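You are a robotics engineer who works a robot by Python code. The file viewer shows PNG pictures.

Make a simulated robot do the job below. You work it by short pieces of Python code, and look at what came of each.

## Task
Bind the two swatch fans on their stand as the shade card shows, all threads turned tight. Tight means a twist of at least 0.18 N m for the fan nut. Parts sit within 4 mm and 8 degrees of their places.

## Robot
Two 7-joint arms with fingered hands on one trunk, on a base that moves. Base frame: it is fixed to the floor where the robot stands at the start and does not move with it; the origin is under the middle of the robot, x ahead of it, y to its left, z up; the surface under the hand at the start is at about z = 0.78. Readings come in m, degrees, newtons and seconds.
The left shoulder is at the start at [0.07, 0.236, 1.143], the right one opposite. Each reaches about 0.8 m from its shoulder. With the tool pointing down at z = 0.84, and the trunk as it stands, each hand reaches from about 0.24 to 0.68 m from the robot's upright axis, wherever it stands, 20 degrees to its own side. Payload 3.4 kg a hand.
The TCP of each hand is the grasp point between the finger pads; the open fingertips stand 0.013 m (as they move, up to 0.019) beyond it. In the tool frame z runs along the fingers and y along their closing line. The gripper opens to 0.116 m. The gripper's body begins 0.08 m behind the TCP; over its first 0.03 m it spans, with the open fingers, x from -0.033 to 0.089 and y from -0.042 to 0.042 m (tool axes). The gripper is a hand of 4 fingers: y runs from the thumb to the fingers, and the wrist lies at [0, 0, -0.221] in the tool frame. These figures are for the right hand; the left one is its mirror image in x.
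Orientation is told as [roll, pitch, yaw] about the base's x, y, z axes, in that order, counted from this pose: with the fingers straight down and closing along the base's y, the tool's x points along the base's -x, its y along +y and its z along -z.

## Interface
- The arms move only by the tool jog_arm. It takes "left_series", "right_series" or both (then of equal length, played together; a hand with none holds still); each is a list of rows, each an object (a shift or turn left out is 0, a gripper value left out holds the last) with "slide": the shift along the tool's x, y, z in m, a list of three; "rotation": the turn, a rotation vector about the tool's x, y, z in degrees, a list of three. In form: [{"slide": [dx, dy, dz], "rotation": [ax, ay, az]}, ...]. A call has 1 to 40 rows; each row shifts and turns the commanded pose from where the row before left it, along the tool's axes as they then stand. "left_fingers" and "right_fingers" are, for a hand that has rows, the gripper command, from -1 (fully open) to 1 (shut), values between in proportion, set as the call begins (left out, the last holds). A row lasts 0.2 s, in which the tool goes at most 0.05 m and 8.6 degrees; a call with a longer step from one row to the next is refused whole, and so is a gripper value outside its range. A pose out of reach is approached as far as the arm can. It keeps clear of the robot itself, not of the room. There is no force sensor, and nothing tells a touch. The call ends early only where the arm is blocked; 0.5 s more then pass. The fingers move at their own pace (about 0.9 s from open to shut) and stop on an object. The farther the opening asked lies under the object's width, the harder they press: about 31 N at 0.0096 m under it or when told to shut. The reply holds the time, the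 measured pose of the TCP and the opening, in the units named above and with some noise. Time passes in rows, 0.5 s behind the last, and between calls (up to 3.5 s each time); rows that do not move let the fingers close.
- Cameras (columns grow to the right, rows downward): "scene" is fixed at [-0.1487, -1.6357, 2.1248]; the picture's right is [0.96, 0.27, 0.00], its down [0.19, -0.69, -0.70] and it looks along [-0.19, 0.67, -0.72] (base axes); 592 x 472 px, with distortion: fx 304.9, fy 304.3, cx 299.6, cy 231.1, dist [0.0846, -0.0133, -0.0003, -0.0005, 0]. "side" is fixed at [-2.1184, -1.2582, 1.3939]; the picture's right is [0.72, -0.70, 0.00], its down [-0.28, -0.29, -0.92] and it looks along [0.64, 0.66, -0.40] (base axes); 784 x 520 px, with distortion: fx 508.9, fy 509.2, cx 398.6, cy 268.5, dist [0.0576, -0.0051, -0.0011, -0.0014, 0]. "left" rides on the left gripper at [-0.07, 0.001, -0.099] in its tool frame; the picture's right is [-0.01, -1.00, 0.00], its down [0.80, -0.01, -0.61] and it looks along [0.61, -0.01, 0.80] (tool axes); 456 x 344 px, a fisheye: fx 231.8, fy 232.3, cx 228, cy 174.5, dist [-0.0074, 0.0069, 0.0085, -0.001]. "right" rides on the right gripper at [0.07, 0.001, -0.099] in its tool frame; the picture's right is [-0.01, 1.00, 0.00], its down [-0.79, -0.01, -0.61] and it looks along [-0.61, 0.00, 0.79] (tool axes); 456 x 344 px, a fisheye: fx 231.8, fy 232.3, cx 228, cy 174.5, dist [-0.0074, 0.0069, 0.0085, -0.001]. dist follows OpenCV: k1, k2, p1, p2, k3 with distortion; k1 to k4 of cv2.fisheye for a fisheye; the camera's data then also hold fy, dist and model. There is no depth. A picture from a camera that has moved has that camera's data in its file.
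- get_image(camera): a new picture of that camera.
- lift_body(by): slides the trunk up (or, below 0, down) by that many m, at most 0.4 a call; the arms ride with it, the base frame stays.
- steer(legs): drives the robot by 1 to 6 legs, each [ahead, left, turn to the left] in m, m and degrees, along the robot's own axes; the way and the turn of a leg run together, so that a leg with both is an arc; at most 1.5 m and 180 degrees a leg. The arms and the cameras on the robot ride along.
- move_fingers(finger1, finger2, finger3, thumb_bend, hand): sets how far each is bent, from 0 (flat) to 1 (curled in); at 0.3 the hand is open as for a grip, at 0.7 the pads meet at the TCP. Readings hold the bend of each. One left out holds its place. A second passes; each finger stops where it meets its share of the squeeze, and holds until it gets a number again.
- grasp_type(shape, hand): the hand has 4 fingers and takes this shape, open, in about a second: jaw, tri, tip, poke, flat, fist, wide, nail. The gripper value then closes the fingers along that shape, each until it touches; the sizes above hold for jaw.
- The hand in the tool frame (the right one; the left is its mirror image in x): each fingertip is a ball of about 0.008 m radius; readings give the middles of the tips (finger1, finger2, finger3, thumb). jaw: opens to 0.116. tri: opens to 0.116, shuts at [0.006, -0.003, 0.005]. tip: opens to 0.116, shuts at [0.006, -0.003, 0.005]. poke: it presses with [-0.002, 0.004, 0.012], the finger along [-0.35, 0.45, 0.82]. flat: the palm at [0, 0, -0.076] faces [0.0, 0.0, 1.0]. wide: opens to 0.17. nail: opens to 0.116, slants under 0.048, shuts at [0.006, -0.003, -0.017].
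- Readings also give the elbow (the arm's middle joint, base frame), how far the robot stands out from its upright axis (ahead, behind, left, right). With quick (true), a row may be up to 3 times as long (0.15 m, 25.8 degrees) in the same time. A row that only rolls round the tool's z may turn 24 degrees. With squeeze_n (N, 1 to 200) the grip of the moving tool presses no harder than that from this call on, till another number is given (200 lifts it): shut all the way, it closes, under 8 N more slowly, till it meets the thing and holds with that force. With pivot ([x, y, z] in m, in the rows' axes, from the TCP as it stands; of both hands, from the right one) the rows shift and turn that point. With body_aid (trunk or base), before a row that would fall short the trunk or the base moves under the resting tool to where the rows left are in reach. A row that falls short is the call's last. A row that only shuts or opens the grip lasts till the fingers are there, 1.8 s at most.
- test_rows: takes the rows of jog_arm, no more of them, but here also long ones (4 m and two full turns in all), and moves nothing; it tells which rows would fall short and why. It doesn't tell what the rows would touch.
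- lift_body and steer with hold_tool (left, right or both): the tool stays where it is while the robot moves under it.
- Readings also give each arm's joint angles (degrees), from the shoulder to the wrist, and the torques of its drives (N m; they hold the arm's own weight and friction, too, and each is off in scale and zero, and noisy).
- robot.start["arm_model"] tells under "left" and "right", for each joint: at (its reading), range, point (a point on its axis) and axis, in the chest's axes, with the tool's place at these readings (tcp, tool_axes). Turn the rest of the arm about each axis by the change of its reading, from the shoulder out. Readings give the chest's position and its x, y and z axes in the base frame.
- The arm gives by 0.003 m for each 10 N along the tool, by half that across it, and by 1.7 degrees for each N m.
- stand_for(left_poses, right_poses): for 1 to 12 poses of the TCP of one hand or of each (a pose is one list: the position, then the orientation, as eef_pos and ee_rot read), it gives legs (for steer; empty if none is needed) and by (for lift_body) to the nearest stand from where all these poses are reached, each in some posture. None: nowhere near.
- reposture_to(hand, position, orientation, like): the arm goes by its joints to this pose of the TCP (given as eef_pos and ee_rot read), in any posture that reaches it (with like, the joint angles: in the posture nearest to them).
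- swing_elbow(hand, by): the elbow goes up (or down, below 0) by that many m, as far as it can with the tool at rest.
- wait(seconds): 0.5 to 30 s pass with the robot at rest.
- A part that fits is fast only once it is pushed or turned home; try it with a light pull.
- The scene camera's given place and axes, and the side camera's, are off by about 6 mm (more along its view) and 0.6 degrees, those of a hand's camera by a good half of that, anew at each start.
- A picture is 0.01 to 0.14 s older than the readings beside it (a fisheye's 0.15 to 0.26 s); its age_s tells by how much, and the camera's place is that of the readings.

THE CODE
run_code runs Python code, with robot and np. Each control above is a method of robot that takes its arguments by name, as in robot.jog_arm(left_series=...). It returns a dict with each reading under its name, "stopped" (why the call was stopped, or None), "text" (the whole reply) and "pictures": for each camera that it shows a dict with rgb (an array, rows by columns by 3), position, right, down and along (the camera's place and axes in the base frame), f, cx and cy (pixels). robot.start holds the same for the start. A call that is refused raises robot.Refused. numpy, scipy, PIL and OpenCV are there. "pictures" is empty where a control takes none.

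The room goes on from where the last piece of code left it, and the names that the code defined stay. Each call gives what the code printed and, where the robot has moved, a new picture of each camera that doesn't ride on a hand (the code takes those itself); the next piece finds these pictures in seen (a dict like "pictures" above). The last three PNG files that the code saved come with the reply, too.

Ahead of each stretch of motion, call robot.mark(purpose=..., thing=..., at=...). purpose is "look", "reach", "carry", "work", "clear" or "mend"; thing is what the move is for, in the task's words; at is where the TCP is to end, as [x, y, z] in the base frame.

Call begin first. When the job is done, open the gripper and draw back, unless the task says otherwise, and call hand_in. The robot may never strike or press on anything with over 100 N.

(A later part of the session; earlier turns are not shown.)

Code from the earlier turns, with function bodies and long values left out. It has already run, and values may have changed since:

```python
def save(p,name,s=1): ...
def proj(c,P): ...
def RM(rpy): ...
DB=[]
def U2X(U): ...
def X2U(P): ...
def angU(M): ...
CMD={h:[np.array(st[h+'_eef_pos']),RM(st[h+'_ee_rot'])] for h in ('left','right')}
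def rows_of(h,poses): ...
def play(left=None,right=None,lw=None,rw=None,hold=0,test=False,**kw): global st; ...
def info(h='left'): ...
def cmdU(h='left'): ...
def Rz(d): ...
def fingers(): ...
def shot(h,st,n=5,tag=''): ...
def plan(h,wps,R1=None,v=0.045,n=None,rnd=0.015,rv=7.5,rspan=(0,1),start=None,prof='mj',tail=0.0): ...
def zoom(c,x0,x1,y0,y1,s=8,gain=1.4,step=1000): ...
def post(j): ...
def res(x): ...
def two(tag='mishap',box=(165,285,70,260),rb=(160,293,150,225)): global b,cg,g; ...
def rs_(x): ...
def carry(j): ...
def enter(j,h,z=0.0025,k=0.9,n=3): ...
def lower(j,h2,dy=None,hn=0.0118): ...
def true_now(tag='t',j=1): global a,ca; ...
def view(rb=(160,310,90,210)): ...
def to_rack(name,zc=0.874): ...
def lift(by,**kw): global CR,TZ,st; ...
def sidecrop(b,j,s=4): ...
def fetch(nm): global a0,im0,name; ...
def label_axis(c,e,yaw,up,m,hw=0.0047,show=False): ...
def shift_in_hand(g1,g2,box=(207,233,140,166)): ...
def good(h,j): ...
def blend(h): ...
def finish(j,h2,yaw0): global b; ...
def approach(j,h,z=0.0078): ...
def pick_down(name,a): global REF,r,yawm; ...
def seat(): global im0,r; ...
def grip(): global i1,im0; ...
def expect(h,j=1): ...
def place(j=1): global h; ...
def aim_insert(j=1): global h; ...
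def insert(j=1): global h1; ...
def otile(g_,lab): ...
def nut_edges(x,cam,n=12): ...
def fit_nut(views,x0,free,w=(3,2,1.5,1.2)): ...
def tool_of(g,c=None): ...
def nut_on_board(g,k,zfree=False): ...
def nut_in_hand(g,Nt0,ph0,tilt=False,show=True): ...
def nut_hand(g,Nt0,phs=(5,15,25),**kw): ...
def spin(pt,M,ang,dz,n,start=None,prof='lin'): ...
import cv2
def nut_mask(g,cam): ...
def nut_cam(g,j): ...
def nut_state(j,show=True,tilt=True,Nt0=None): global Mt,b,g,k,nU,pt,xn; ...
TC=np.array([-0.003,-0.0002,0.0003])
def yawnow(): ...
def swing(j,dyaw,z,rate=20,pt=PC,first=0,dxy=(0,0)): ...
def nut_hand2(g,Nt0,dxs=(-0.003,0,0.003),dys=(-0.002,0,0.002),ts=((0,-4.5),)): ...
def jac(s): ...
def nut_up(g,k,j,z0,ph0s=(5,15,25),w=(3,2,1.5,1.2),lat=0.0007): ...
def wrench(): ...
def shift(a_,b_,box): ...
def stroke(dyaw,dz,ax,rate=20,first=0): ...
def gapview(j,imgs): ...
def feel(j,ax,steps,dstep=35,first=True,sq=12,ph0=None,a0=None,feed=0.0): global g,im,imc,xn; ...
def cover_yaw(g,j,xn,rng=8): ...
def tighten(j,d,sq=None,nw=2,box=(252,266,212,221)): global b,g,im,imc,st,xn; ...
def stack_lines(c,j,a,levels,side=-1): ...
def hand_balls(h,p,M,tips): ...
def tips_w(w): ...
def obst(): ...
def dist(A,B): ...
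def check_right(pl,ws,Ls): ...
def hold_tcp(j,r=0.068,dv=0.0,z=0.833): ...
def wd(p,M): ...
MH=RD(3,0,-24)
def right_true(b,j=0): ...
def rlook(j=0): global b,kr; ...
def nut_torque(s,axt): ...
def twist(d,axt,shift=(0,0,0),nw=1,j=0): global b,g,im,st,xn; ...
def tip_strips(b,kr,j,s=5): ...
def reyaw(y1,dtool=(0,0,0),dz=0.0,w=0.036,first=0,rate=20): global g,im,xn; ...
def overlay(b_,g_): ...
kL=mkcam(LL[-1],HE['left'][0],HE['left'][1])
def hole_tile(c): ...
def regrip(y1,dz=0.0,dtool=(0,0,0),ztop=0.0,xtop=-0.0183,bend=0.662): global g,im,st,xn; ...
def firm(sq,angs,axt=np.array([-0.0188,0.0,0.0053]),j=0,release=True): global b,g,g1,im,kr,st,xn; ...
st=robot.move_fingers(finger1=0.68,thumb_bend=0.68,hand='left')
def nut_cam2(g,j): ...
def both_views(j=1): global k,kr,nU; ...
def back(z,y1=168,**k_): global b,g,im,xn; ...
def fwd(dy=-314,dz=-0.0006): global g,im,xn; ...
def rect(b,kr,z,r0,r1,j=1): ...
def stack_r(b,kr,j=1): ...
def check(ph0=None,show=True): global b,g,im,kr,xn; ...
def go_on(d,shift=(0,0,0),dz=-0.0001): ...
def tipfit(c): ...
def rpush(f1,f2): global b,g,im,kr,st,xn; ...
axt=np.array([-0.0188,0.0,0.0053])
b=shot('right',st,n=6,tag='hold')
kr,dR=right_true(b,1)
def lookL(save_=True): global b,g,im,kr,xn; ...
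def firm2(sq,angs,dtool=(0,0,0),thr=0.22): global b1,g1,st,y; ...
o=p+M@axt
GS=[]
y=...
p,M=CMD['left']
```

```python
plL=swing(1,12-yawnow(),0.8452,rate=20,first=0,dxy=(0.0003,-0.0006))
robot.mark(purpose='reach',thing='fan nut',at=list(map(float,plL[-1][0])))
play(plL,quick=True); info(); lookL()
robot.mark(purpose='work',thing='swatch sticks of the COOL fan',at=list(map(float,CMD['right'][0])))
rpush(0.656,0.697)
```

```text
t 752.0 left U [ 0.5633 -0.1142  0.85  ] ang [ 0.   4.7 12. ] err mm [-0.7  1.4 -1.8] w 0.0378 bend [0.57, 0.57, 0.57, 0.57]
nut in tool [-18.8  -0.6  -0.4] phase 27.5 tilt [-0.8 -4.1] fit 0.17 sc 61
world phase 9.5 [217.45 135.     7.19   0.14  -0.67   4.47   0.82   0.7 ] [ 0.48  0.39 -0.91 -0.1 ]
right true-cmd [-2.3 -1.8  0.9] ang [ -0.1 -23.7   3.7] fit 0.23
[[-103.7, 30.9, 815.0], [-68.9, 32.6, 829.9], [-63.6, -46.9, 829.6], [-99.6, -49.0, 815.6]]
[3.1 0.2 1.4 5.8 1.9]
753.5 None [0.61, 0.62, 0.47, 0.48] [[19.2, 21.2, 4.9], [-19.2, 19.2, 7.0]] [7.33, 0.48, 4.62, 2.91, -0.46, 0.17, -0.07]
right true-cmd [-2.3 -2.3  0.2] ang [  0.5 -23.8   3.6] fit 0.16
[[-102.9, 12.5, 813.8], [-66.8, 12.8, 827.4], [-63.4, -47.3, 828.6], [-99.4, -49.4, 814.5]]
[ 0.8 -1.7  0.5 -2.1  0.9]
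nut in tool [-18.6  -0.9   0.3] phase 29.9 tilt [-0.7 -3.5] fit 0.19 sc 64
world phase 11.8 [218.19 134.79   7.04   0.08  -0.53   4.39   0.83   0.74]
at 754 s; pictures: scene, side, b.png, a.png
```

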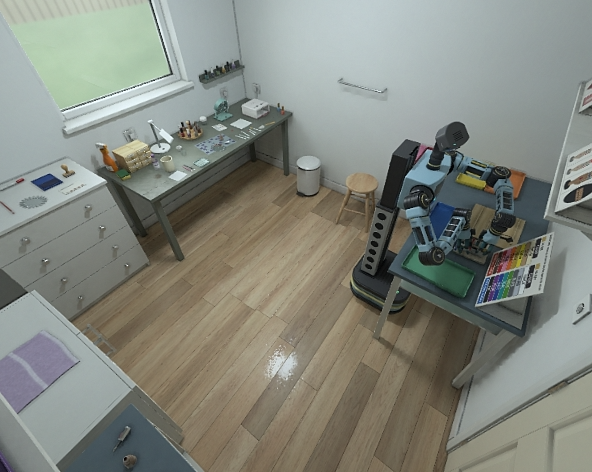

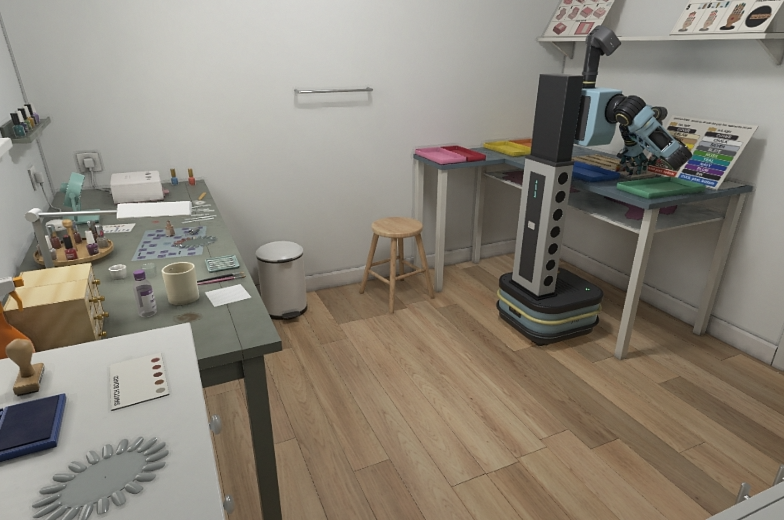

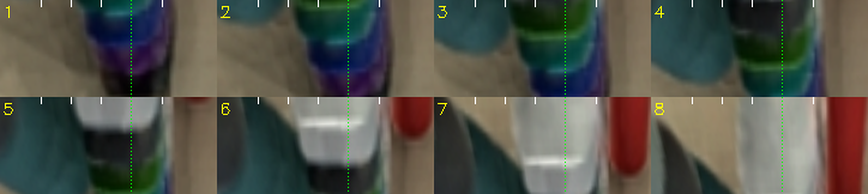

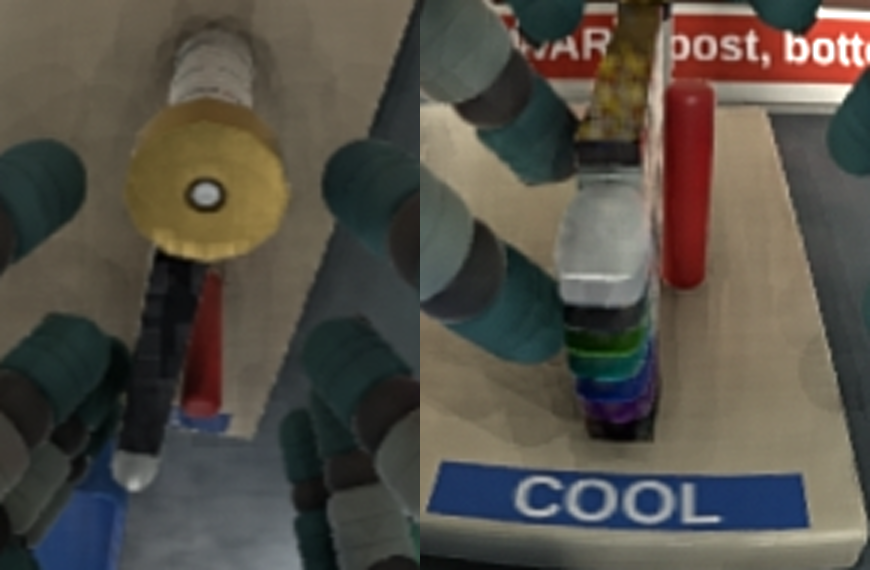

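```python
lookL()
im_push=zoom(b,150,300,40,230,3,2.0)[::-1,::-1]; ts_push=tip_strips(b,kr,1)
robot.mark(purpose='clear',thing='swatch sticks of the COOL fan',at=list(map(float,CMD['right'][0])))
rpush(0.49,0.49); info()
save(np.vstack([ts_push,tip_strips(b,kr,1)]),'b.png',1.2)
```

```text
nut in tool [-18.9  -1.6   0.1] phase 0.9 tilt [-0.3 -3.5] fit 0.15 sc 71
world phase 12.8 [219.72 134.4    7.1   -0.09  -0.32   4.42   0.84   0.75] [ 0.84  0.33  0.05 -0.04]
right true-cmd [-3.7  0.4  2.2] ang [  0.3 -23.8   3.9] fit 0.17
[[-104.4, 15.1, 815.8], [-68.3, 15.5, 829.4], [-64.8, -44.6, 830.8], [-100.7, -46.8, 816.8]]
[-1.1 -1.  -0.6 -0.5 -0.7]
762.7 None [0.5, 0.52, 0.47, 0.48] [[19.6, 37.3, 3.5], [-18.9, 33.4, 4.6]] [7.09, -0.36, 4.22, 3.55, -0.24, -0.14, -0.09]
right true-cmd [-2.7 -1.7  1. ] ang [ -0.2 -23.7   3.7] fit 0.21
[[-105.2, 29.1, 815.5], [-69.3, 27.5, 830.0], [-64.0, -46.7, 829.8], [-100.0, -48.8, 815.9]]
[-0.2 -0.2 -0.1  4.2 -1.1]
nut in tool [-18.7  -0.7  -0.3] phase 0.7 tilt [-0.7 -4. ] fit 0.16 sc 67
world phase 12.6 [217.67 135.17   7.14  -0.04  -0.65   4.41   0.84   0.73]
t 762.7 left U [ 0.5634 -0.1141  0.8501] ang [ 0.   4.7 11.9] err mm [-0.7  1.5 -1.7] w 0.0378 bend [0.57, 0.57, 0.57, 0.57]
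at 763 s; pictures: scene, side, a.png, b.png
```

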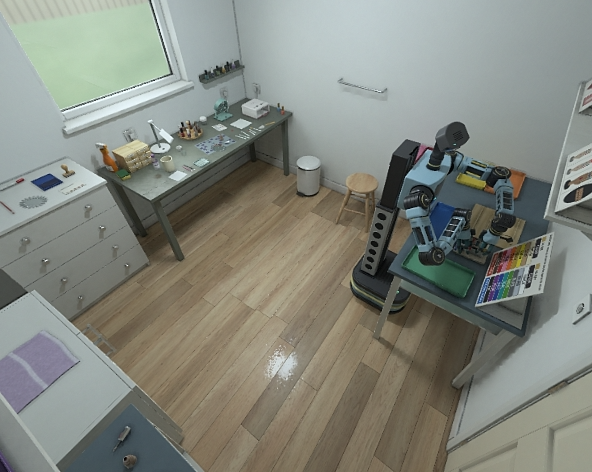

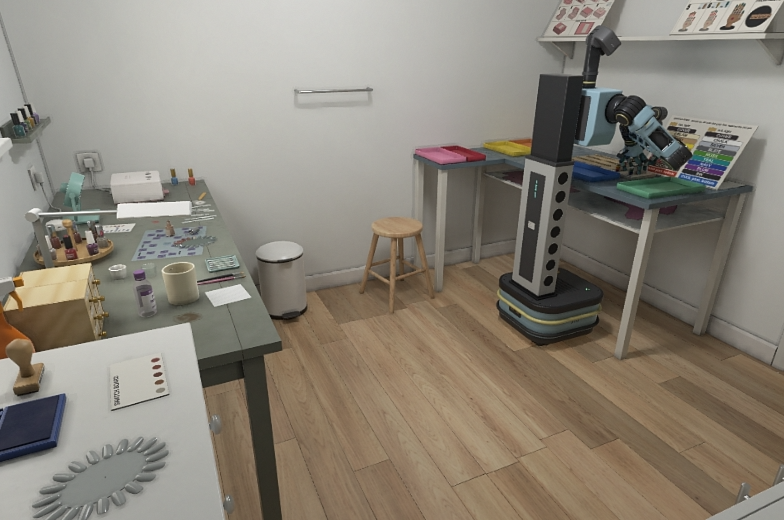

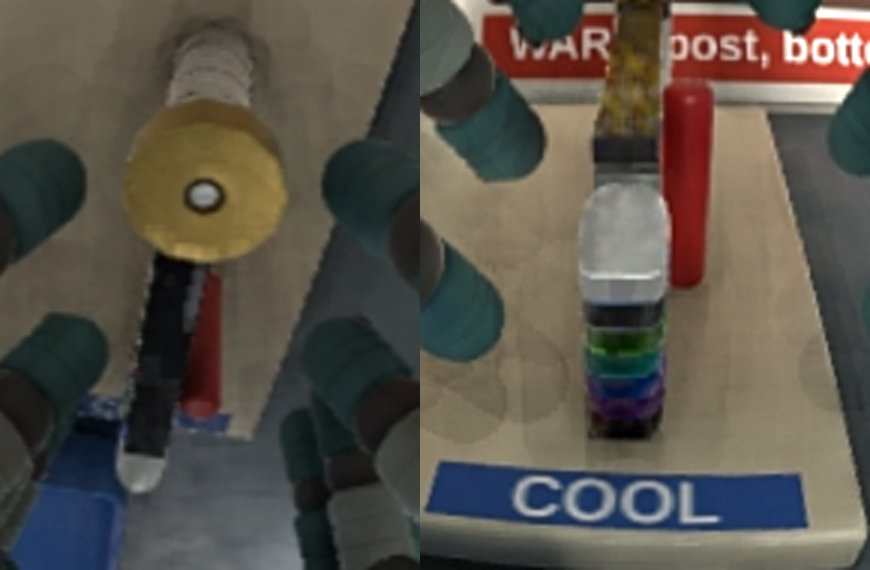

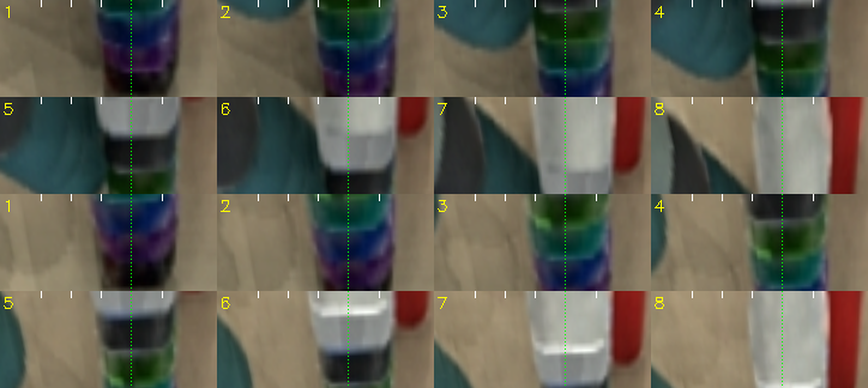

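```python
def last_twist(steps,dtool=(0,0,0),sq=21):
    global GS,y
    p,M=CMD['left']; p=p+M@np.array(dtool,float); o=p+M@axt
    robot.mark(purpose='work',thing='fan nut',at=list(map(float,o-(Rz(-steps[-1][-1])@M)@axt)))
    play([(p,M)],lw=0.012,squeeze_n=sq); y=nut_torque(st,axt); print(st['t'],'closed',y.round(2),fingers()[::3])
    GS=[]
    for angs in steps:
        if np.linalg.norm(y[:3])>8 or st['stopped']: break
        play([(o-(Rz(-a_)@M)@axt,Rz(-a_)@M) for a_ in angs],quick=True)
        y=nut_torque(st,axt); print(st['t'],'yaw %.1f cmd %.1f'%(angU(RM(st['left_ee_rot']))[2],yawnow()),y.round(2),'j7',st['left_joint torques'][6],fingers()[::3],'err',((X2U(st['left_eef_pos'])-cmdU())*1e3).round(1))
        GS.append(shot('left',st,n=2,tag='tight'))
        if y[3]>0.3: break
    p,M=CMD['left']; play(([(p+[0,0,0.010],M)]*4+[(p+[0,0,0.005],M)] if y[2]>8 else [])+[(p,M)],lw=0.038); info(); print('released',nut_torque(st,axt).round(2),st['left_joint torques'][6])
    for c in GS:
        x1,_=nut_hand2(c,[-0.018,0,0.0005],dxs=(-0.003,0,0.003)); print('  wph %.1f'%((x1[3]+angU(c['R'])[2])%30))
    lookL()
last_twist([(7,19),(26,),(33,)],dtool=(-0.0003,0,0))
```

```text
763.7 closed [ 0.78 -1.6  -2.53  0.  ] [[17.1, 4.3], [-16.1, 3.3]]
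764.7 yaw -6.9 cmd -7.0 [-9.93  1.19  0.22  0.14] j7 -0.13 [[15.9, 3.7], [-15.7, 3.2]] err [-5.2  0.7 -1.2]
t 766.0 left U [ 0.5636 -0.1082  0.8509] ang [-0.3  4.7 -7. ] err mm [-0.5  1.3 -0.9] w 0.038 bend [0.57, 0.58, 0.58, 0.57]
released [ 0.57  0.19  0.3  -0.04] 0.04
nut in tool [-22.8  -0.5  -1.5] phase 16.4 tilt [-0.3 -4.4] fit 0.24 sc 44
  wph 9.5
nut in tool [-18.5  -0.5  -0.1] phase 21.8 tilt [ 3.2 -3.5] fit 0.19 sc 61
world phase 14.8 [217.7  135.19   7.1   -0.13  -0.53   4.44   0.84   0.79] [ 0.57  0.19  0.3  -0.04]
right true-cmd [-2.7 -1.6  1. ] ang [ -0.1 -23.7   3.7] fit 0.20
[[-103.8, 29.0, 814.9], [-69.2, 31.5, 829.6], [-64.0, -46.7, 829.7], [-100.0, -48.8, 815.8]]
[ 0.1 -0.1 -0.3  3.9 -0.7]
at 766 s; pictures: scene, side, b.png, a.png
```

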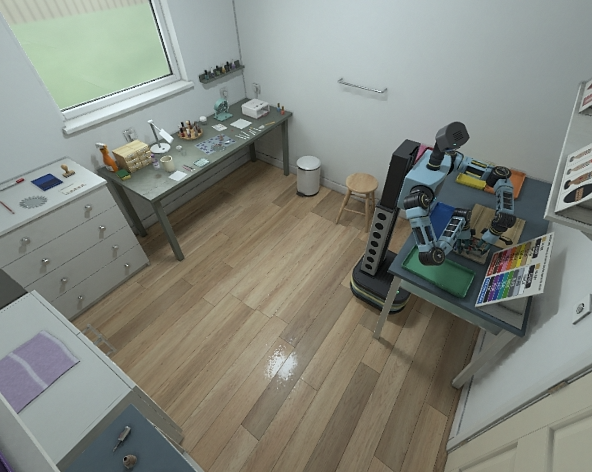

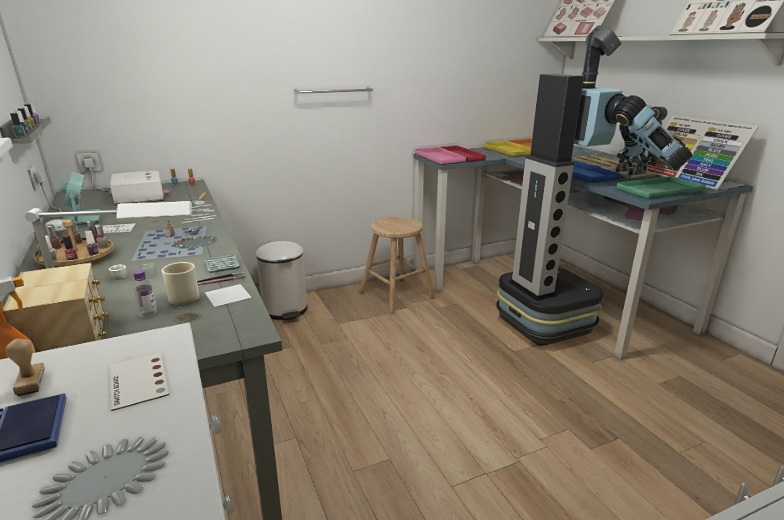

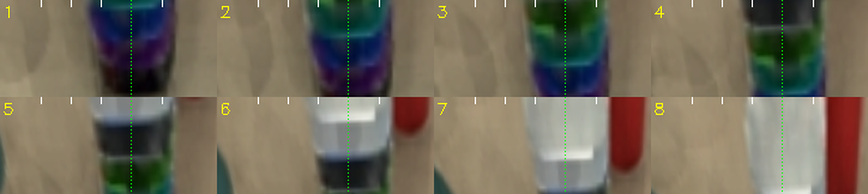

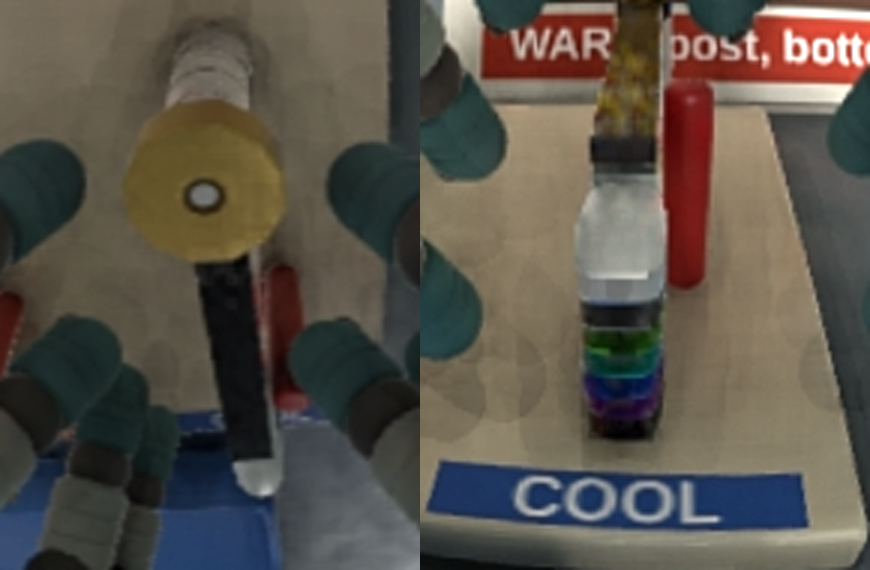

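```python
p,M=CMD['left']; p=p+M@np.array([-0.0007,-0.0003,0]); o=p+M@axt
robot.mark(purpose='work',thing='fan nut',at=list(map(float,o-(Rz(-36)@M)@axt)))
play([(p,M)],lw=0.012,squeeze_n=15); y=nut_torque(st,axt); print(st['t'],'closed',y.round(2),fingers()[::3],'err',((X2U(st['left_eef_pos'])-cmdU())*1e3).round(1))
GS=[shot('left',st,n=2,tag='tight')]
for i,angs in enumerate([(8,20),(28,),(36,)]):
    if np.linalg.norm(y[:3])>8 or st['stopped']: break
    play([(o-(Rz(-a_)@M)@axt,Rz(-a_)@M) for a_ in angs],quick=True,**(dict(squeeze_n=20) if i==0 else {}))
    y=nut_torque(st,axt); print(st['t'],'yaw %.1f cmd %.1f'%(angU(RM(st['left_ee_rot']))[2],yawnow()),y.round(2),'j7',st['left_joint torques'][6],fingers()[::3],'err',((X2U(st['left_eef_pos'])-cmdU())*1e3).round(1))
    GS.append(shot('left',st,n=2,tag='tight'))
    if y[3]>0.3: break
p,M=CMD['left']; play(([(p+[0,0,0.010],M)]*4+[(p+[0,0,0.005],M)] if y[2]>8 else [])+[(p,M)],lw=0.038); info(); print('released',nut_torque(st,axt).round(2),st['left_joint torques'][6])
for c in GS:
    x1,_=nut_hand2(c,[-0.018,0,0.0005],dxs=(-0.003,0,0.003)); print('  wph %.1f'%((x1[3]+angU(c['R'])[2])%30))
lookL()
```

```text
767.0 closed [-1.29 -0.09 -2.23 -0.08] [[18.2, 2.9], [-17.4, 4.0]] err [-2.6  2.8 -1.2]
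768.1 yaw -27.1 cmd -27.0 [ 0.47 -2.52 -0.79  0.1 ] j7 -0.06 [[16.9, 4.2], [-16.7, 3.2]] err [-1.3  2.3 -1.5]
769.1 yaw -34.7 cmd -35.0 [ 0.68 -0.78 -2.11  0.12] j7 -0.11 [[16.9, 4.2], [-16.7, 3.2]] err [-0.4  0.8 -0.8]
769.8 yaw -42.4 cmd -43.0 [ 0.26  0.42 -2.05  0.32] j7 -0.33 [[17.9, 4.2], [-16.7, 3.2]] err [-1.3  0.9 -1.4]
t 771.3 left U [ 0.5683 -0.099   0.8505] ang [ -0.2   4.8 -43. ] err mm [-1.2  0.7 -1.2] w 0.0382 bend [0.56, 0.57, 0.57, 0.56]
released [ 0.57  0.05  0.64 -0.06] 0.06
nut in tool [-18.7  -0.6  -1.3] phase 21.1 tilt [ 2.6 -4.4] fit 0.18 sc 46
  wph 14.1
nut in tool [-18.2  -0.2  -0.7] phase 6.9 tilt [ 1.6 -2.9] fit 0.20 sc 51
  wph 9.8
nut in tool [-18.4   0.1  -0.8] phase 15.9 tilt [ 2.4 -2.7] fit 0.19 sc 49
  wph 11.2
nut in tool [-17.7  -0.   -0.5] phase 22.7 tilt [-0.  -3.7] fit 0.16 sc 57
  wph 10.3
nut in tool [-17.5   0.3  -0.3] phase 24.7 tilt [-0.1 -3.2] fit 0.18 sc 73
world phase 11.7 [215.07 137.5    6.78   0.15  -0.56   4.56   0.82   0.9 ] [ 0.57  0.05  0.64 -0.06]
right true-cmd [-2.6 -1.8  0.8] ang [  0.  -23.8   3.7] fit 0.19
[[-103.7, 28.8, 814.8], [-69.1, 31.4, 829.5], [-63.9, -46.9, 829.5], [-99.9, -49.0, 815.5]]
[ 0.2 -0.5 -0.4  4.6 -0.7]
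at 771 s; pictures: scene, side, b.png, a.png
```

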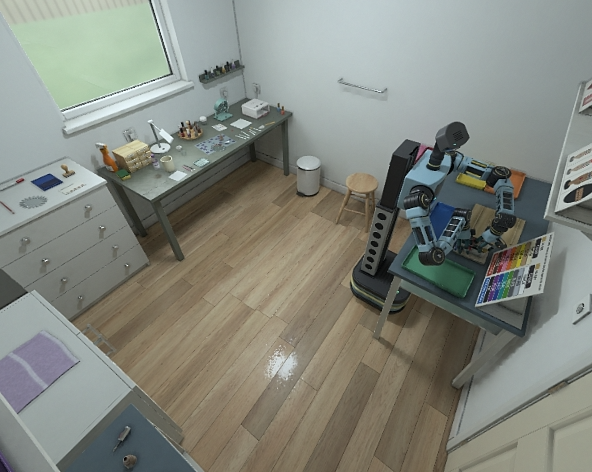

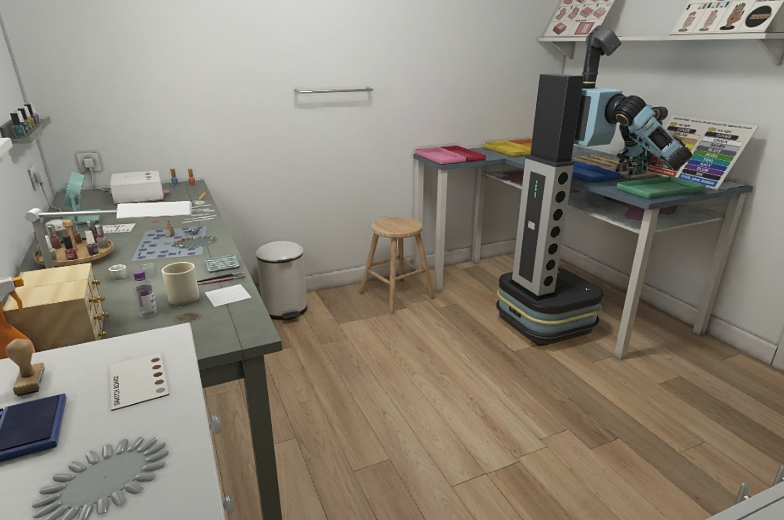

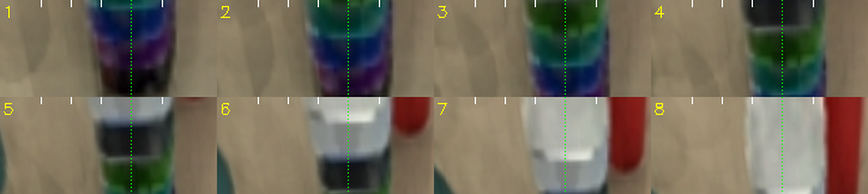

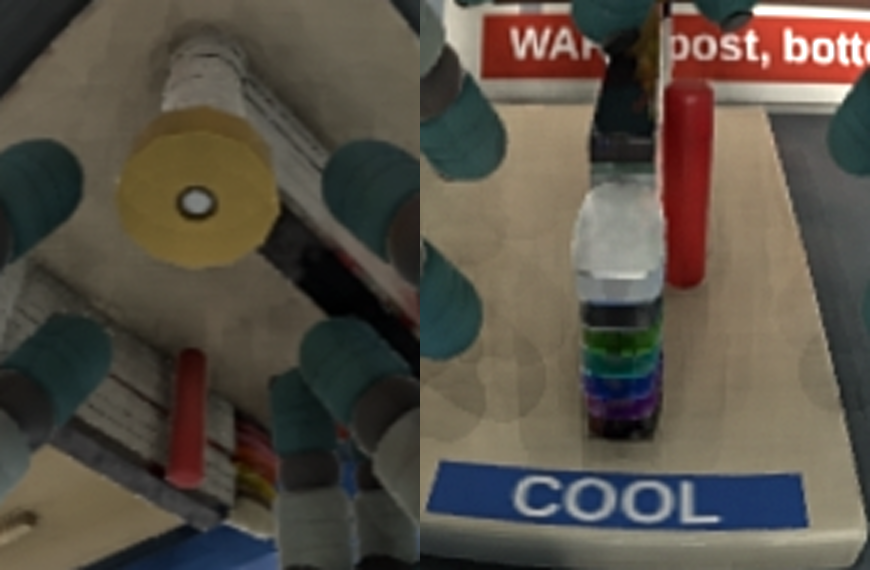

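```python
for c in DB[556:]+[DB[514]]:
    if c['hand']=='left' and c['w']<0.025: print(c['id'],'yaw %.0f'%angU(c['R'])[2],(c['tips'][[0,3]]*1e3).round(1).tolist())
cs=[c for c in DB[556:] if c['hand']=='left' and c['w']<0.025 and angU(c['R'])[2]<-30]
save(np.hstack([zoom(c,215,295,115,185,4,1.8) for c in cs[-4:]]),'a.png')
bs=[c for c in DB[556:] if c['hand']=='right']
print([(c['id']) for c in bs])
save(np.hstack([zoom(DB[i],180,250,215,275,6,2.0)[::-1,::-1] for i in (573,)]+[zoom(DB[559],180,250,185,245,6,2.0)[::-1,::-1]]),'b.png')
```

```text
556 yaw 5 [[-19.6, 17.0, 4.3], [-18.7, -17.3, 3.8]]
558 yaw -35 [[-19.6, 17.0, 4.3], [-18.7, -17.3, 3.8]]
568 yaw -16 [[-18.8, 17.0, 3.8], [-18.8, -17.7, 2.9]]
570 yaw -16 [[-18.8, 17.0, 3.8], [-18.8, -17.7, 2.9]]
572 yaw -44 [[-18.8, 17.0, 3.8], [-19.1, -16.3, 4.5]]
576 yaw 42 [[-19.1, 17.4, 3.9], [-18.6, -18.6, 4.3]]
577 yaw -10 [[-19.1, 17.4, 3.9], [-19.8, -17.2, 4.2]]
583 yaw 45 [[-18.8, 17.9, 4.8], [-19.1, -18.5, 4.2]]
584 yaw -7 [[-18.8, 17.9, 4.8], [-19.1, -18.5, 4.2]]
586 yaw -7 [[-18.8, 17.9, 4.8], [-19.1, -18.5, 4.2]]
588 yaw -27 [[-19.0, 17.0, 3.8], [-18.2, -16.5, 3.4]]
589 yaw -35 [[-19.0, 17.0, 3.8], [-18.9, -15.9, 4.0]]
590 yaw -42 [[-18.6, 18.1, 2.9], [-18.4, -17.1, 3.9]]
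601 yaw -7 [[-18.6, 15.9, 3.7], [-19.0, -15.7, 3.2]]
604 yaw -7 [[-18.4, 18.2, 2.9], [-18.3, -17.4, 4.0]]
605 yaw -27 [[-18.8, 16.9, 4.2], [-18.9, -16.7, 3.2]]
606 yaw -35 [[-18.8, 16.9, 4.2], [-18.9, -16.7, 3.2]]
607 yaw -42 [[-18.7, 17.9, 4.2], [-18.9, -16.7, 3.2]]
514 yaw -20 [[-18.5, 17.7, 5.1], [-20.1, -16.7, 4.0]]
[557, 559, 561, 562, 564, 566, 569, 571, 573, 575, 578, 580, 582, 585, 587, 592, 594, 595, 598, 599, 603, 609]
at 771 s; pictures: a.png, b.png
```

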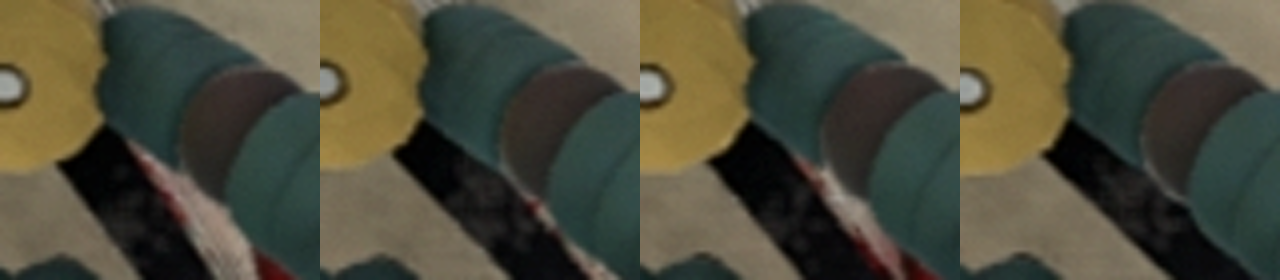

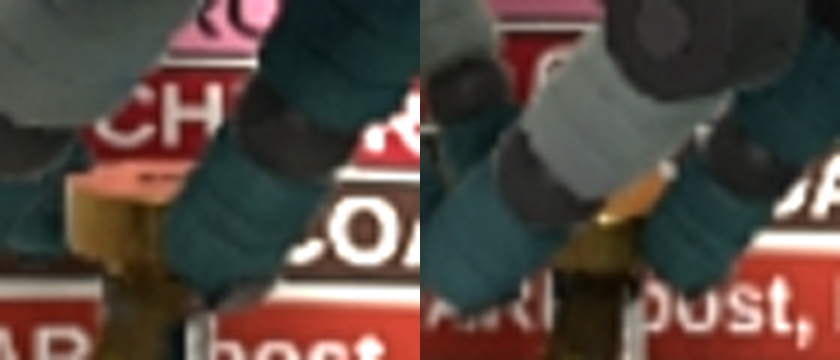

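```python
plL=swing(1,20-yawnow(),0.8454,rate=20,first=0,dxy=(0.0008,-0.0008))
robot.mark(purpose='reach',thing='fan nut',at=list(map(float,plL[-1][0])))
play(plL,quick=True); info(); lookL()
```

```text
t 772.9 left U [ 0.5638 -0.1176  0.851 ] ang [ 0.2  5.  19.9] err mm [-1.5  0.6 -1. ] w 0.0384 bend [0.56, 0.57, 0.57, 0.56]
nut in tool [-18.3  -0.3  -0.6] phase 22.9 tilt [-1. -4.] fit 0.16 sc 72
world phase 12.8 [216.53 136.31   6.93   0.2   -0.6    4.7    0.8    0.89] [ 0.81 -0.23 -0.1  -0.06]
right true-cmd [-2.7 -1.7  0.9] ang [ -0.  -23.8   3.7] fit 0.20
[[-103.7, 28.9, 814.8], [-69.2, 31.5, 829.5], [-64.0, -46.8, 829.6], [-99.9, -48.9, 815.6]]
[ 0.2 -0.6 -0.3  4.9 -0.6]
at 773 s; pictures: scene, side, b.png, a.png
```

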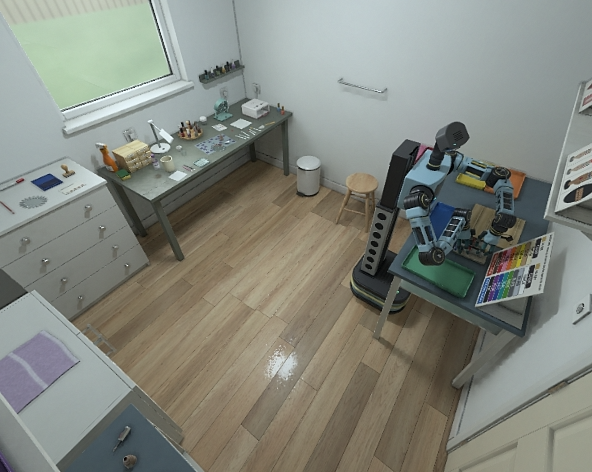

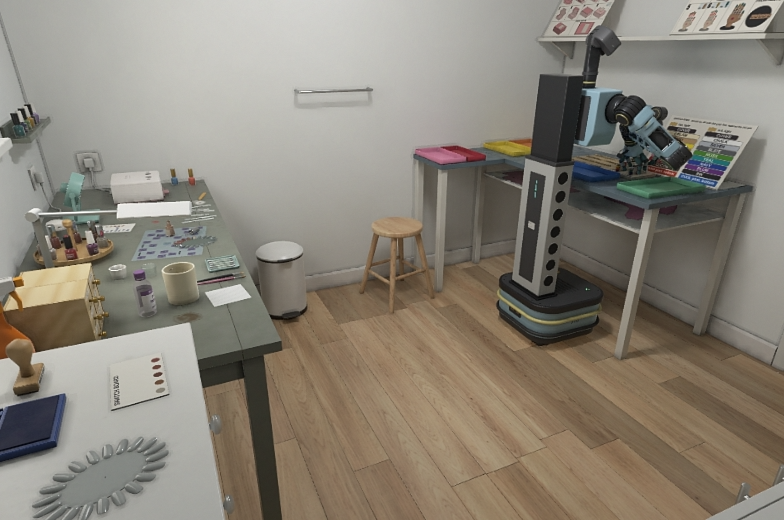

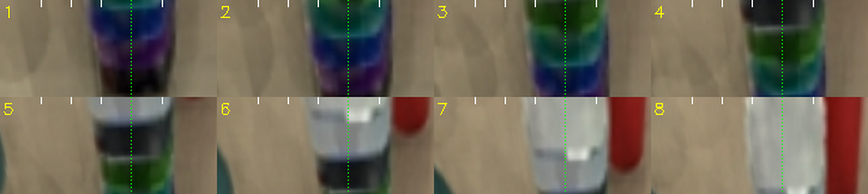

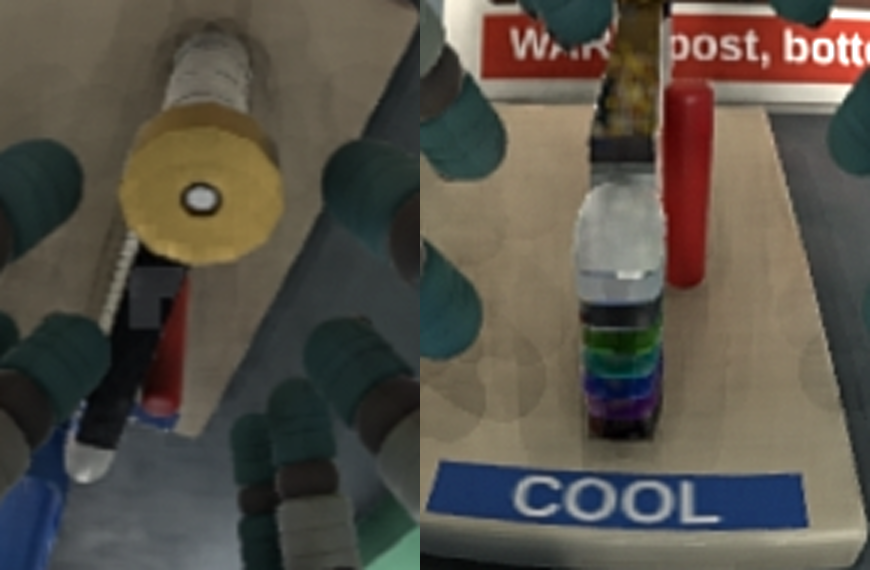

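```python
def probe(steps,dtool=(0,0,0),sq0=15,sq=20,stopT=0.3):
    global GS,y
    p,M=CMD['left']; p=p+M@np.array(dtool,float); o=p+M@axt
    robot.mark(purpose='work',thing='fan nut',at=list(map(float,o-(Rz(-steps[-1][-1])@M)@axt)))
    play([(p,M)],lw=0.012,squeeze_n=sq0); y=nut_torque(st,axt); print(st['t'],'closed',y.round(2),fingers()[::3],'err',((X2U(st['left_eef_pos'])-cmdU())*1e3).round(1))
    GS=[shot('left',st,n=1,tag='tight')]
    for i,angs in enumerate(steps):
        if np.linalg.norm(y[:3])>8 or st['stopped']: break
        play([(o-(Rz(-a_)@M)@axt,Rz(-a_)@M) for a_ in angs],quick=True,**(dict(squeeze_n=sq) if i==0 and sq!=sq0 else {}))
        y=nut_torque(st,axt); print(st['t'],'yaw %.1f cmd %.1f'%(angU(RM(st['left_ee_rot']))[2],yawnow()),y.round(2),'j7',st['left_joint torques'][6],fingers()[::3],'err',((X2U(st['left_eef_pos'])-cmdU())*1e3).round(1))
        GS.append(shot('left',st,n=1,tag='tight'))
        if y[3]>stopT: break
    p,M=CMD['left']; play(([(p+[0,0,0.010],M)]*4+[(p+[0,0,0.005],M)] if y[2]>8 else [])+[(p,M)],lw=0.038); info(); print('released',nut_torque(st,axt).round(2),st['left_joint torques'][6])
    for c in GS:
        x1,_=nut_hand2(c,[-0.018,0,0.0005],dxs=(-0.003,0,0.003)); print('  wph %.1f'%((x1[3]+angU(c['R'])[2])%30))
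    lookL()
probe([(8,20),(26,),(31,),(36,),(41,)],dtool=(-0.0006,0,0))
```

```text
774.1 closed [ 1.01 -0.26 -1.36 -0.04] [[15.8, 3.8], [-15.7, 4.4]] err [-2.   0.4 -1.4]
775.2 yaw 0.3 cmd 0.0 [-0.09  0.48  0.88  0.3 ] j7 -0.31 [[16.0, 4.5], [-15.6, 4.3]] err [-1.1  0.6 -0.9]
t 776.6 left U [ 0.564  -0.1111  0.8514] ang [-0.   4.7 -0.1] err mm [-0.7  0.7 -0.6] w 0.0383 bend [0.57, 0.57, 0.57, 0.57]
released [ 0.82  0.16 -0.09 -0.05] 0.05
nut in tool [-18.3  -0.3  -1.2] phase 21.3 tilt [-1.2 -4.3] fit 0.17 sc 49
  wph 11.1
nut in tool [-18.    0.2  -0.4] phase 9.9 tilt [ 2.9 -3.9] fit 0.19 sc 45
  wph 10.2
nut in tool [-17.5   0.2   0.1] phase 11.0 tilt [ 0.8 -4.4] fit 0.19 sc 64
world phase 10.9 [215.99 136.92   7.     0.04  -0.63   4.43   0.83   0.85] [ 0.82  0.16 -0.09 -0.05]
right true-cmd [-2.6 -2.   0.7] ang [  0.2 -23.9   3.7] fit 0.17
[[-103.6, 28.7, 814.7], [-69.1, 31.2, 829.4], [-63.8, -47.0, 829.3], [-99.7, -49.1, 815.2]]
[ 0.1 -0.3 -0.5  4.6 -0.8]
at 777 s; pictures: scene, side, b.png, a.png
```

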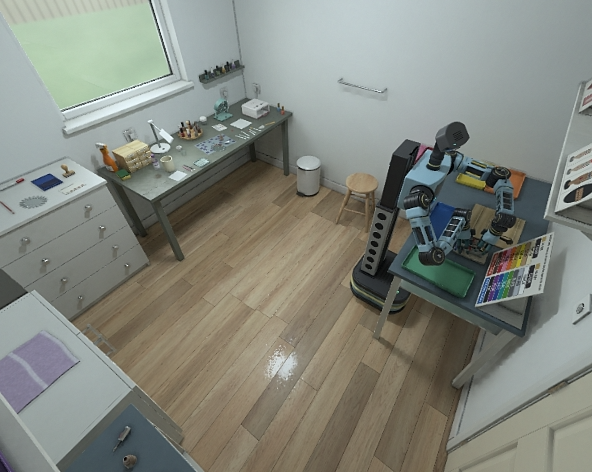

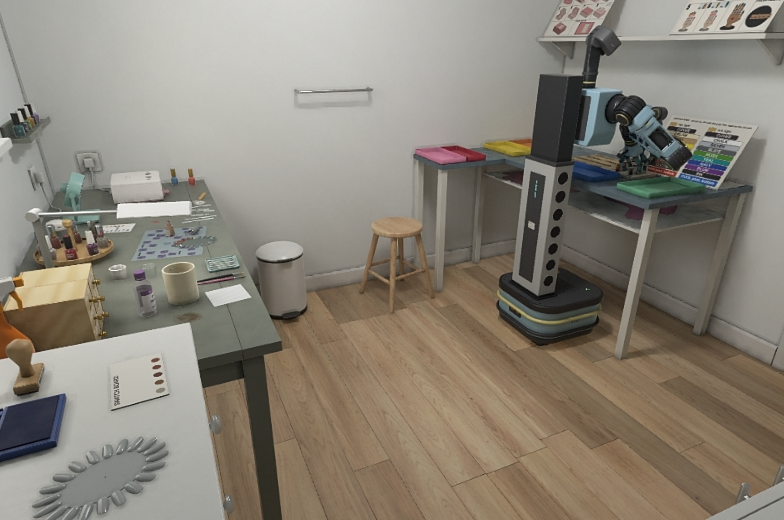

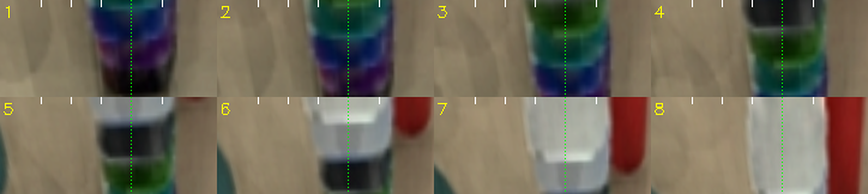

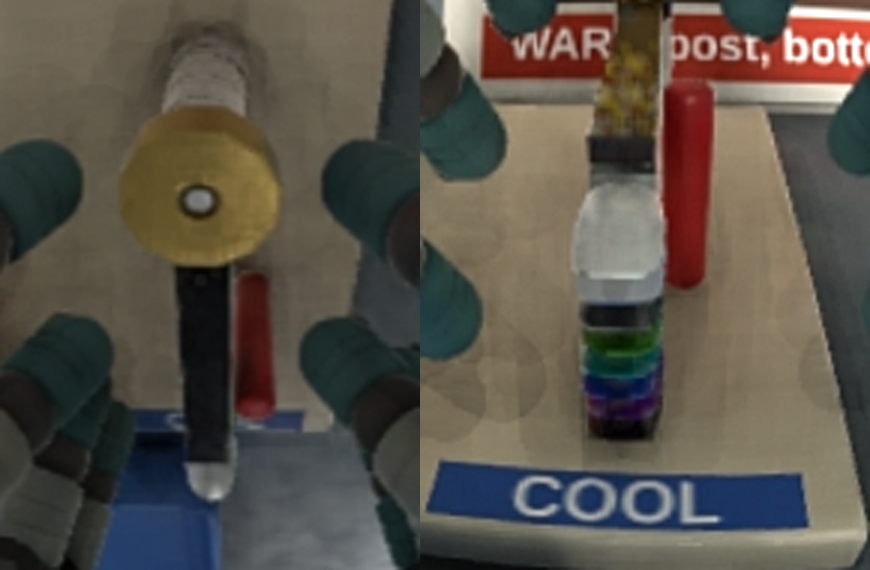

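```python
g=shot('left',st,n=10,tag='final'); b=shot('right',st,n=10,tag='final')
N0=np.array([-0.0176,0.0802,0.0001])
try:
    xw,imw=nut_hand2(g,N0,dxs=(-0.002,0,0.002)); print('WARM world phase %.1f (was 0.3 to 1.1)'%((xw[3]+angU(g['R'])[2])%30))
except Exception as e: print(e)
save(np.hstack([zoom(g,20,300,40,300,3,1.5),zoom(b,130,400,30,290,3,1.9)[::-1,::-1]]),'a.png',0.9)
```

```text
nut in tool [-17.2  81.5   1.2] phase 22.8 tilt [-0.5 -6.4] fit 0.08 sc 51
WARM world phase 22.7 (was 0.3 to 1.1)
at 777 s; pictures: a.png
```

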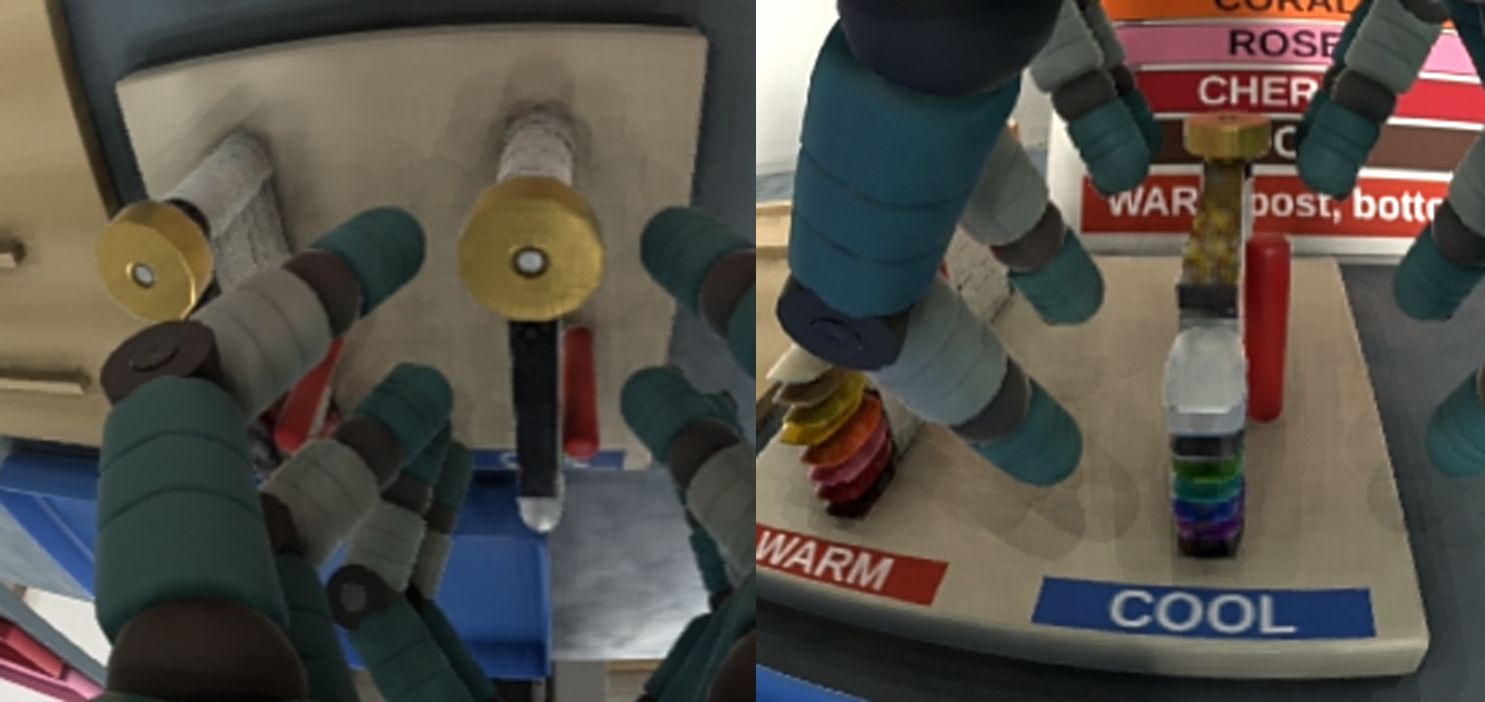

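```python
tiles=[]
for c in DB[521:]:
    if c['hand']!='left': continue
    Nt=c['R'].T@(U2X(post(0)+[0.0034,0.0002,-0.0008])-c['tcp']); q=proj(kL,Nt[None])[0]
    if not(25<q[0]<430 and 25<q[1]<320): continue
    try: o=max((nut_in_hand2(c,Nt,ph,np.array([0,-4.5])) for ph in (5,15,25)),key=lambda r:r[2])
    except Exception as e: continue
    ya=angU(c['R'])[2]
    if o[2]>38:
        print(c['id'],'yaw %.0f'%ya,(o[0][:3]*1e3).round(1),o[0][4:].round(1),'wph %.1f fit %.2f sc %.0f'%((o[0][3]+ya)%30,o[1],o[2]))
        T=zoom(c,int(q[0])-28,int(q[0])+28,int(q[1])-30,int(q[1])+26,4,1.4).copy(); cv2.putText(T,str(c['id']),(2,14),0,0.5,(255,255,255),1); tiles.append(T)
tiles=tiles[:5]+tiles[-5:]
save(np.vstack([np.hstack(tiles[:5]),np.hstack(tiles[5:])]),'a.png')
```

```text
533 yaw 168 [-36.3 -78.8   3.1] [ 0.6 -3.4] wph 1.2 fit 0.11 sc 75
537 yaw 168 [-35.1 -79.6   1.6] [ 0.5 -3.6] wph 0.1 fit 0.09 sc 68
540 yaw 168 [-35.5 -78.1   2. ] [ 0.4 -3.8] wph 1.1 fit 0.12 sc 74
543 yaw 168 [-36.3 -78.1   1.9] [ 0.6 -3.8] wph 0.6 fit 0.10 sc 72
numpy/_core/fromnumeric.py:3860: RuntimeWarning: Mean of empty slice.
  return _methods._mean(a, axis=axis, dtype=dtype,
numpy/_core/_methods.py:144: RuntimeWarning: invalid value encountered in scalar divide
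  ret = ret.dtype.type(ret / rcount)
546 yaw 168 [-35.2 -77.6   1.6] [ 0.8 -3.6] wph 0.8 fit 0.10 sc 76
550 yaw -0 [-17.9  81.7   4.8] [-0.8 -7. ] wph 29.0 fit 0.08 sc 60
556 yaw 5 [-24.9  78.3  -1.6] [ 1.2 -5.4] wph 0.2 fit 0.13 sc 63
560 yaw 36 [-64.7  63.7  -4.1] [-0.6 -4.6] wph 1.0 fit 0.09 sc 79
563 yaw 36 [-64.7  63.3  -3.7] [-0.6 -4.5] wph 1.0 fit 0.10 sc 78
565 yaw 36 [-64.5  62.5  -3.7] [-0.5 -4.5] wph 9.0 fit 0.09 sc 75
567 yaw 36 [-64.7  63.7  -4. ] [-0.6 -4.3] wph 11.4 fit 0.10 sc 74
584 yaw -7 [-8.1 81.1  2.3] [-0.9 -6.9] wph 9.9 fit 0.07 sc 54
586 yaw -7 [-8.2 81.   2.2] [-0.8 -6.7] wph 10.0 fit 0.07 sc 54
593 yaw 12 [-35.1  76.9  -3.2] [ 0.3 -4.8] wph 11.1 fit 0.11 sc 63
596 yaw 12 [-35.6  76.6  -2.7] [-0.1 -4.5] wph 11.1 fit 0.12 sc 62
597 yaw 12 [-35.7  75.9  -2.7] [-0.1 -4.3] wph 18.5 fit 0.14 sc 67
600 yaw 12 [-35.3  77.1  -2.6] [-0.  -4.2] wph 24.0 fit 0.12 sc 62
601 yaw -7 [-14.1  80.2   0.5] [-0.2 -7. ] wph 22.1 fit 0.09 sc 59
604 yaw -7 [-8.2 80.5  0.9] [-1.  -6.7] wph 22.6 fit 0.09 sc 49
610 yaw 20 [-45.1  74.8  -3.8] [-0.3 -4.5] wph 24.4 fit 0.10 sc 68
612 yaw 20 [-45.5  74.3  -4.2] [-0.2 -4.5] wph 24.1 fit 0.09 sc 68
613 yaw 0 [-18.8  81.1   0.5] [-0.2 -6.3] wph 22.5 fit 0.12 sc 57
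614 yaw -0 [-17.3  81.3   0.9] [-0.4 -6.5] wph 22.1 fit 0.07 sc 49
616 yaw -0 [-17.3  81.2   0.9] [-0.3 -6.3] wph 22.2 fit 0.07 sc 49
at 777 s; pictures: a.png
```

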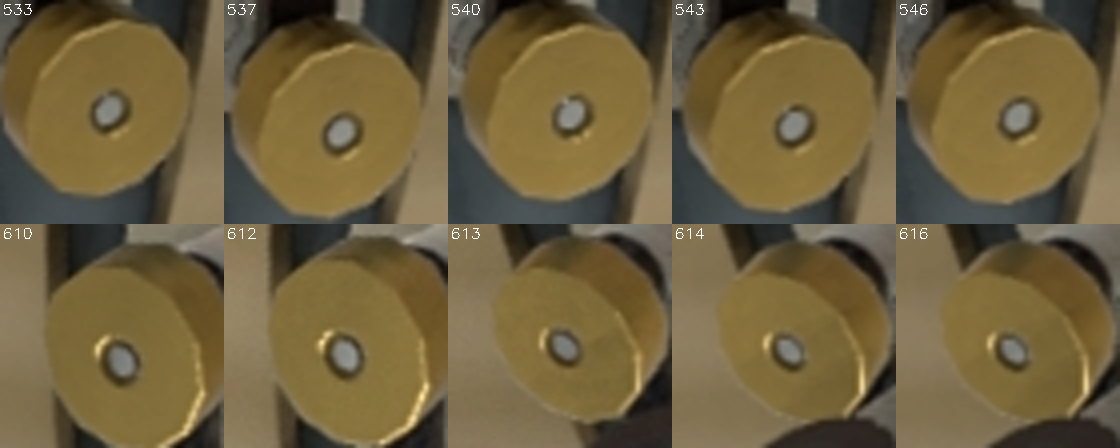

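```python
pe,Me=swing(0,32-yawnow(),0.8455,dxy=(0.0006,0.0))[-1]; eU=X2U(pe); c0=cmdU()
plL=plan('left',[c0+[0,0,0.030],eU+[0,0,0.030],eU],Me,v=0.03,rnd=0.012,rspan=(0.2,0.8),prof='ss')
tR=np.array([0.470,-0.112,0.875])
plR=plan('right',[cmdU('right')+[-0.004,0,0.03],tR],MH,n=len(plL)-2,prof='ss'); plR+=[plR[-1]]*2
print(len(plL),eU,wd(*plR[-1])); O=obst()
for (pl_,Ml_),(pr_,Mr_) in zip(plL,plR):
    A=hand_balls('left',pl_+U2X(TC),Ml_,tips_w(0.038)); B=hand_balls('right',pr_+U2X(np.array([-0.003,-0.001,0.001])),Mr_,st['right_fingertips']); print(round(dist(A,B)*1e3),round(dist(A,O)*1e3,1),round(dist(B,O)*1e3),end=' | ')
print(); print(robot.test_rows(left_series=rows_of('left',plL),right_series=rows_of('right',plR))['text'][:400])
```

```text
11 [ 0.567  -0.041   0.8521] 0.26290990614904186
19 3.2 13 | 21 5.5 13 | 23 12.4 13 | 22 11.6 14 | 23 9.3 18 | 31 9.6 24 | 40 12.0 30 | 47 12.1 34 | 50 5.9 36 | 51 3.1 36 | 51 0.3 36 | 
every row is in reach
left fingertips at the last pose, as now bent (base frame): [[0.533, -0.196, 0.845], [0.496, -0.205, 0.848], [0.508, -0.256, 0.848], [0.545, -0.249, 0.846]]
right fingertips at the last pose, as now bent (base frame): [[0.403, -0.222, 0.863], [0.436, -0.232, 0.878], [0.413, -0.308, 0.878], [0.38, -0.298, 0.863]]
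at 777 s; pictures: scene, side
```

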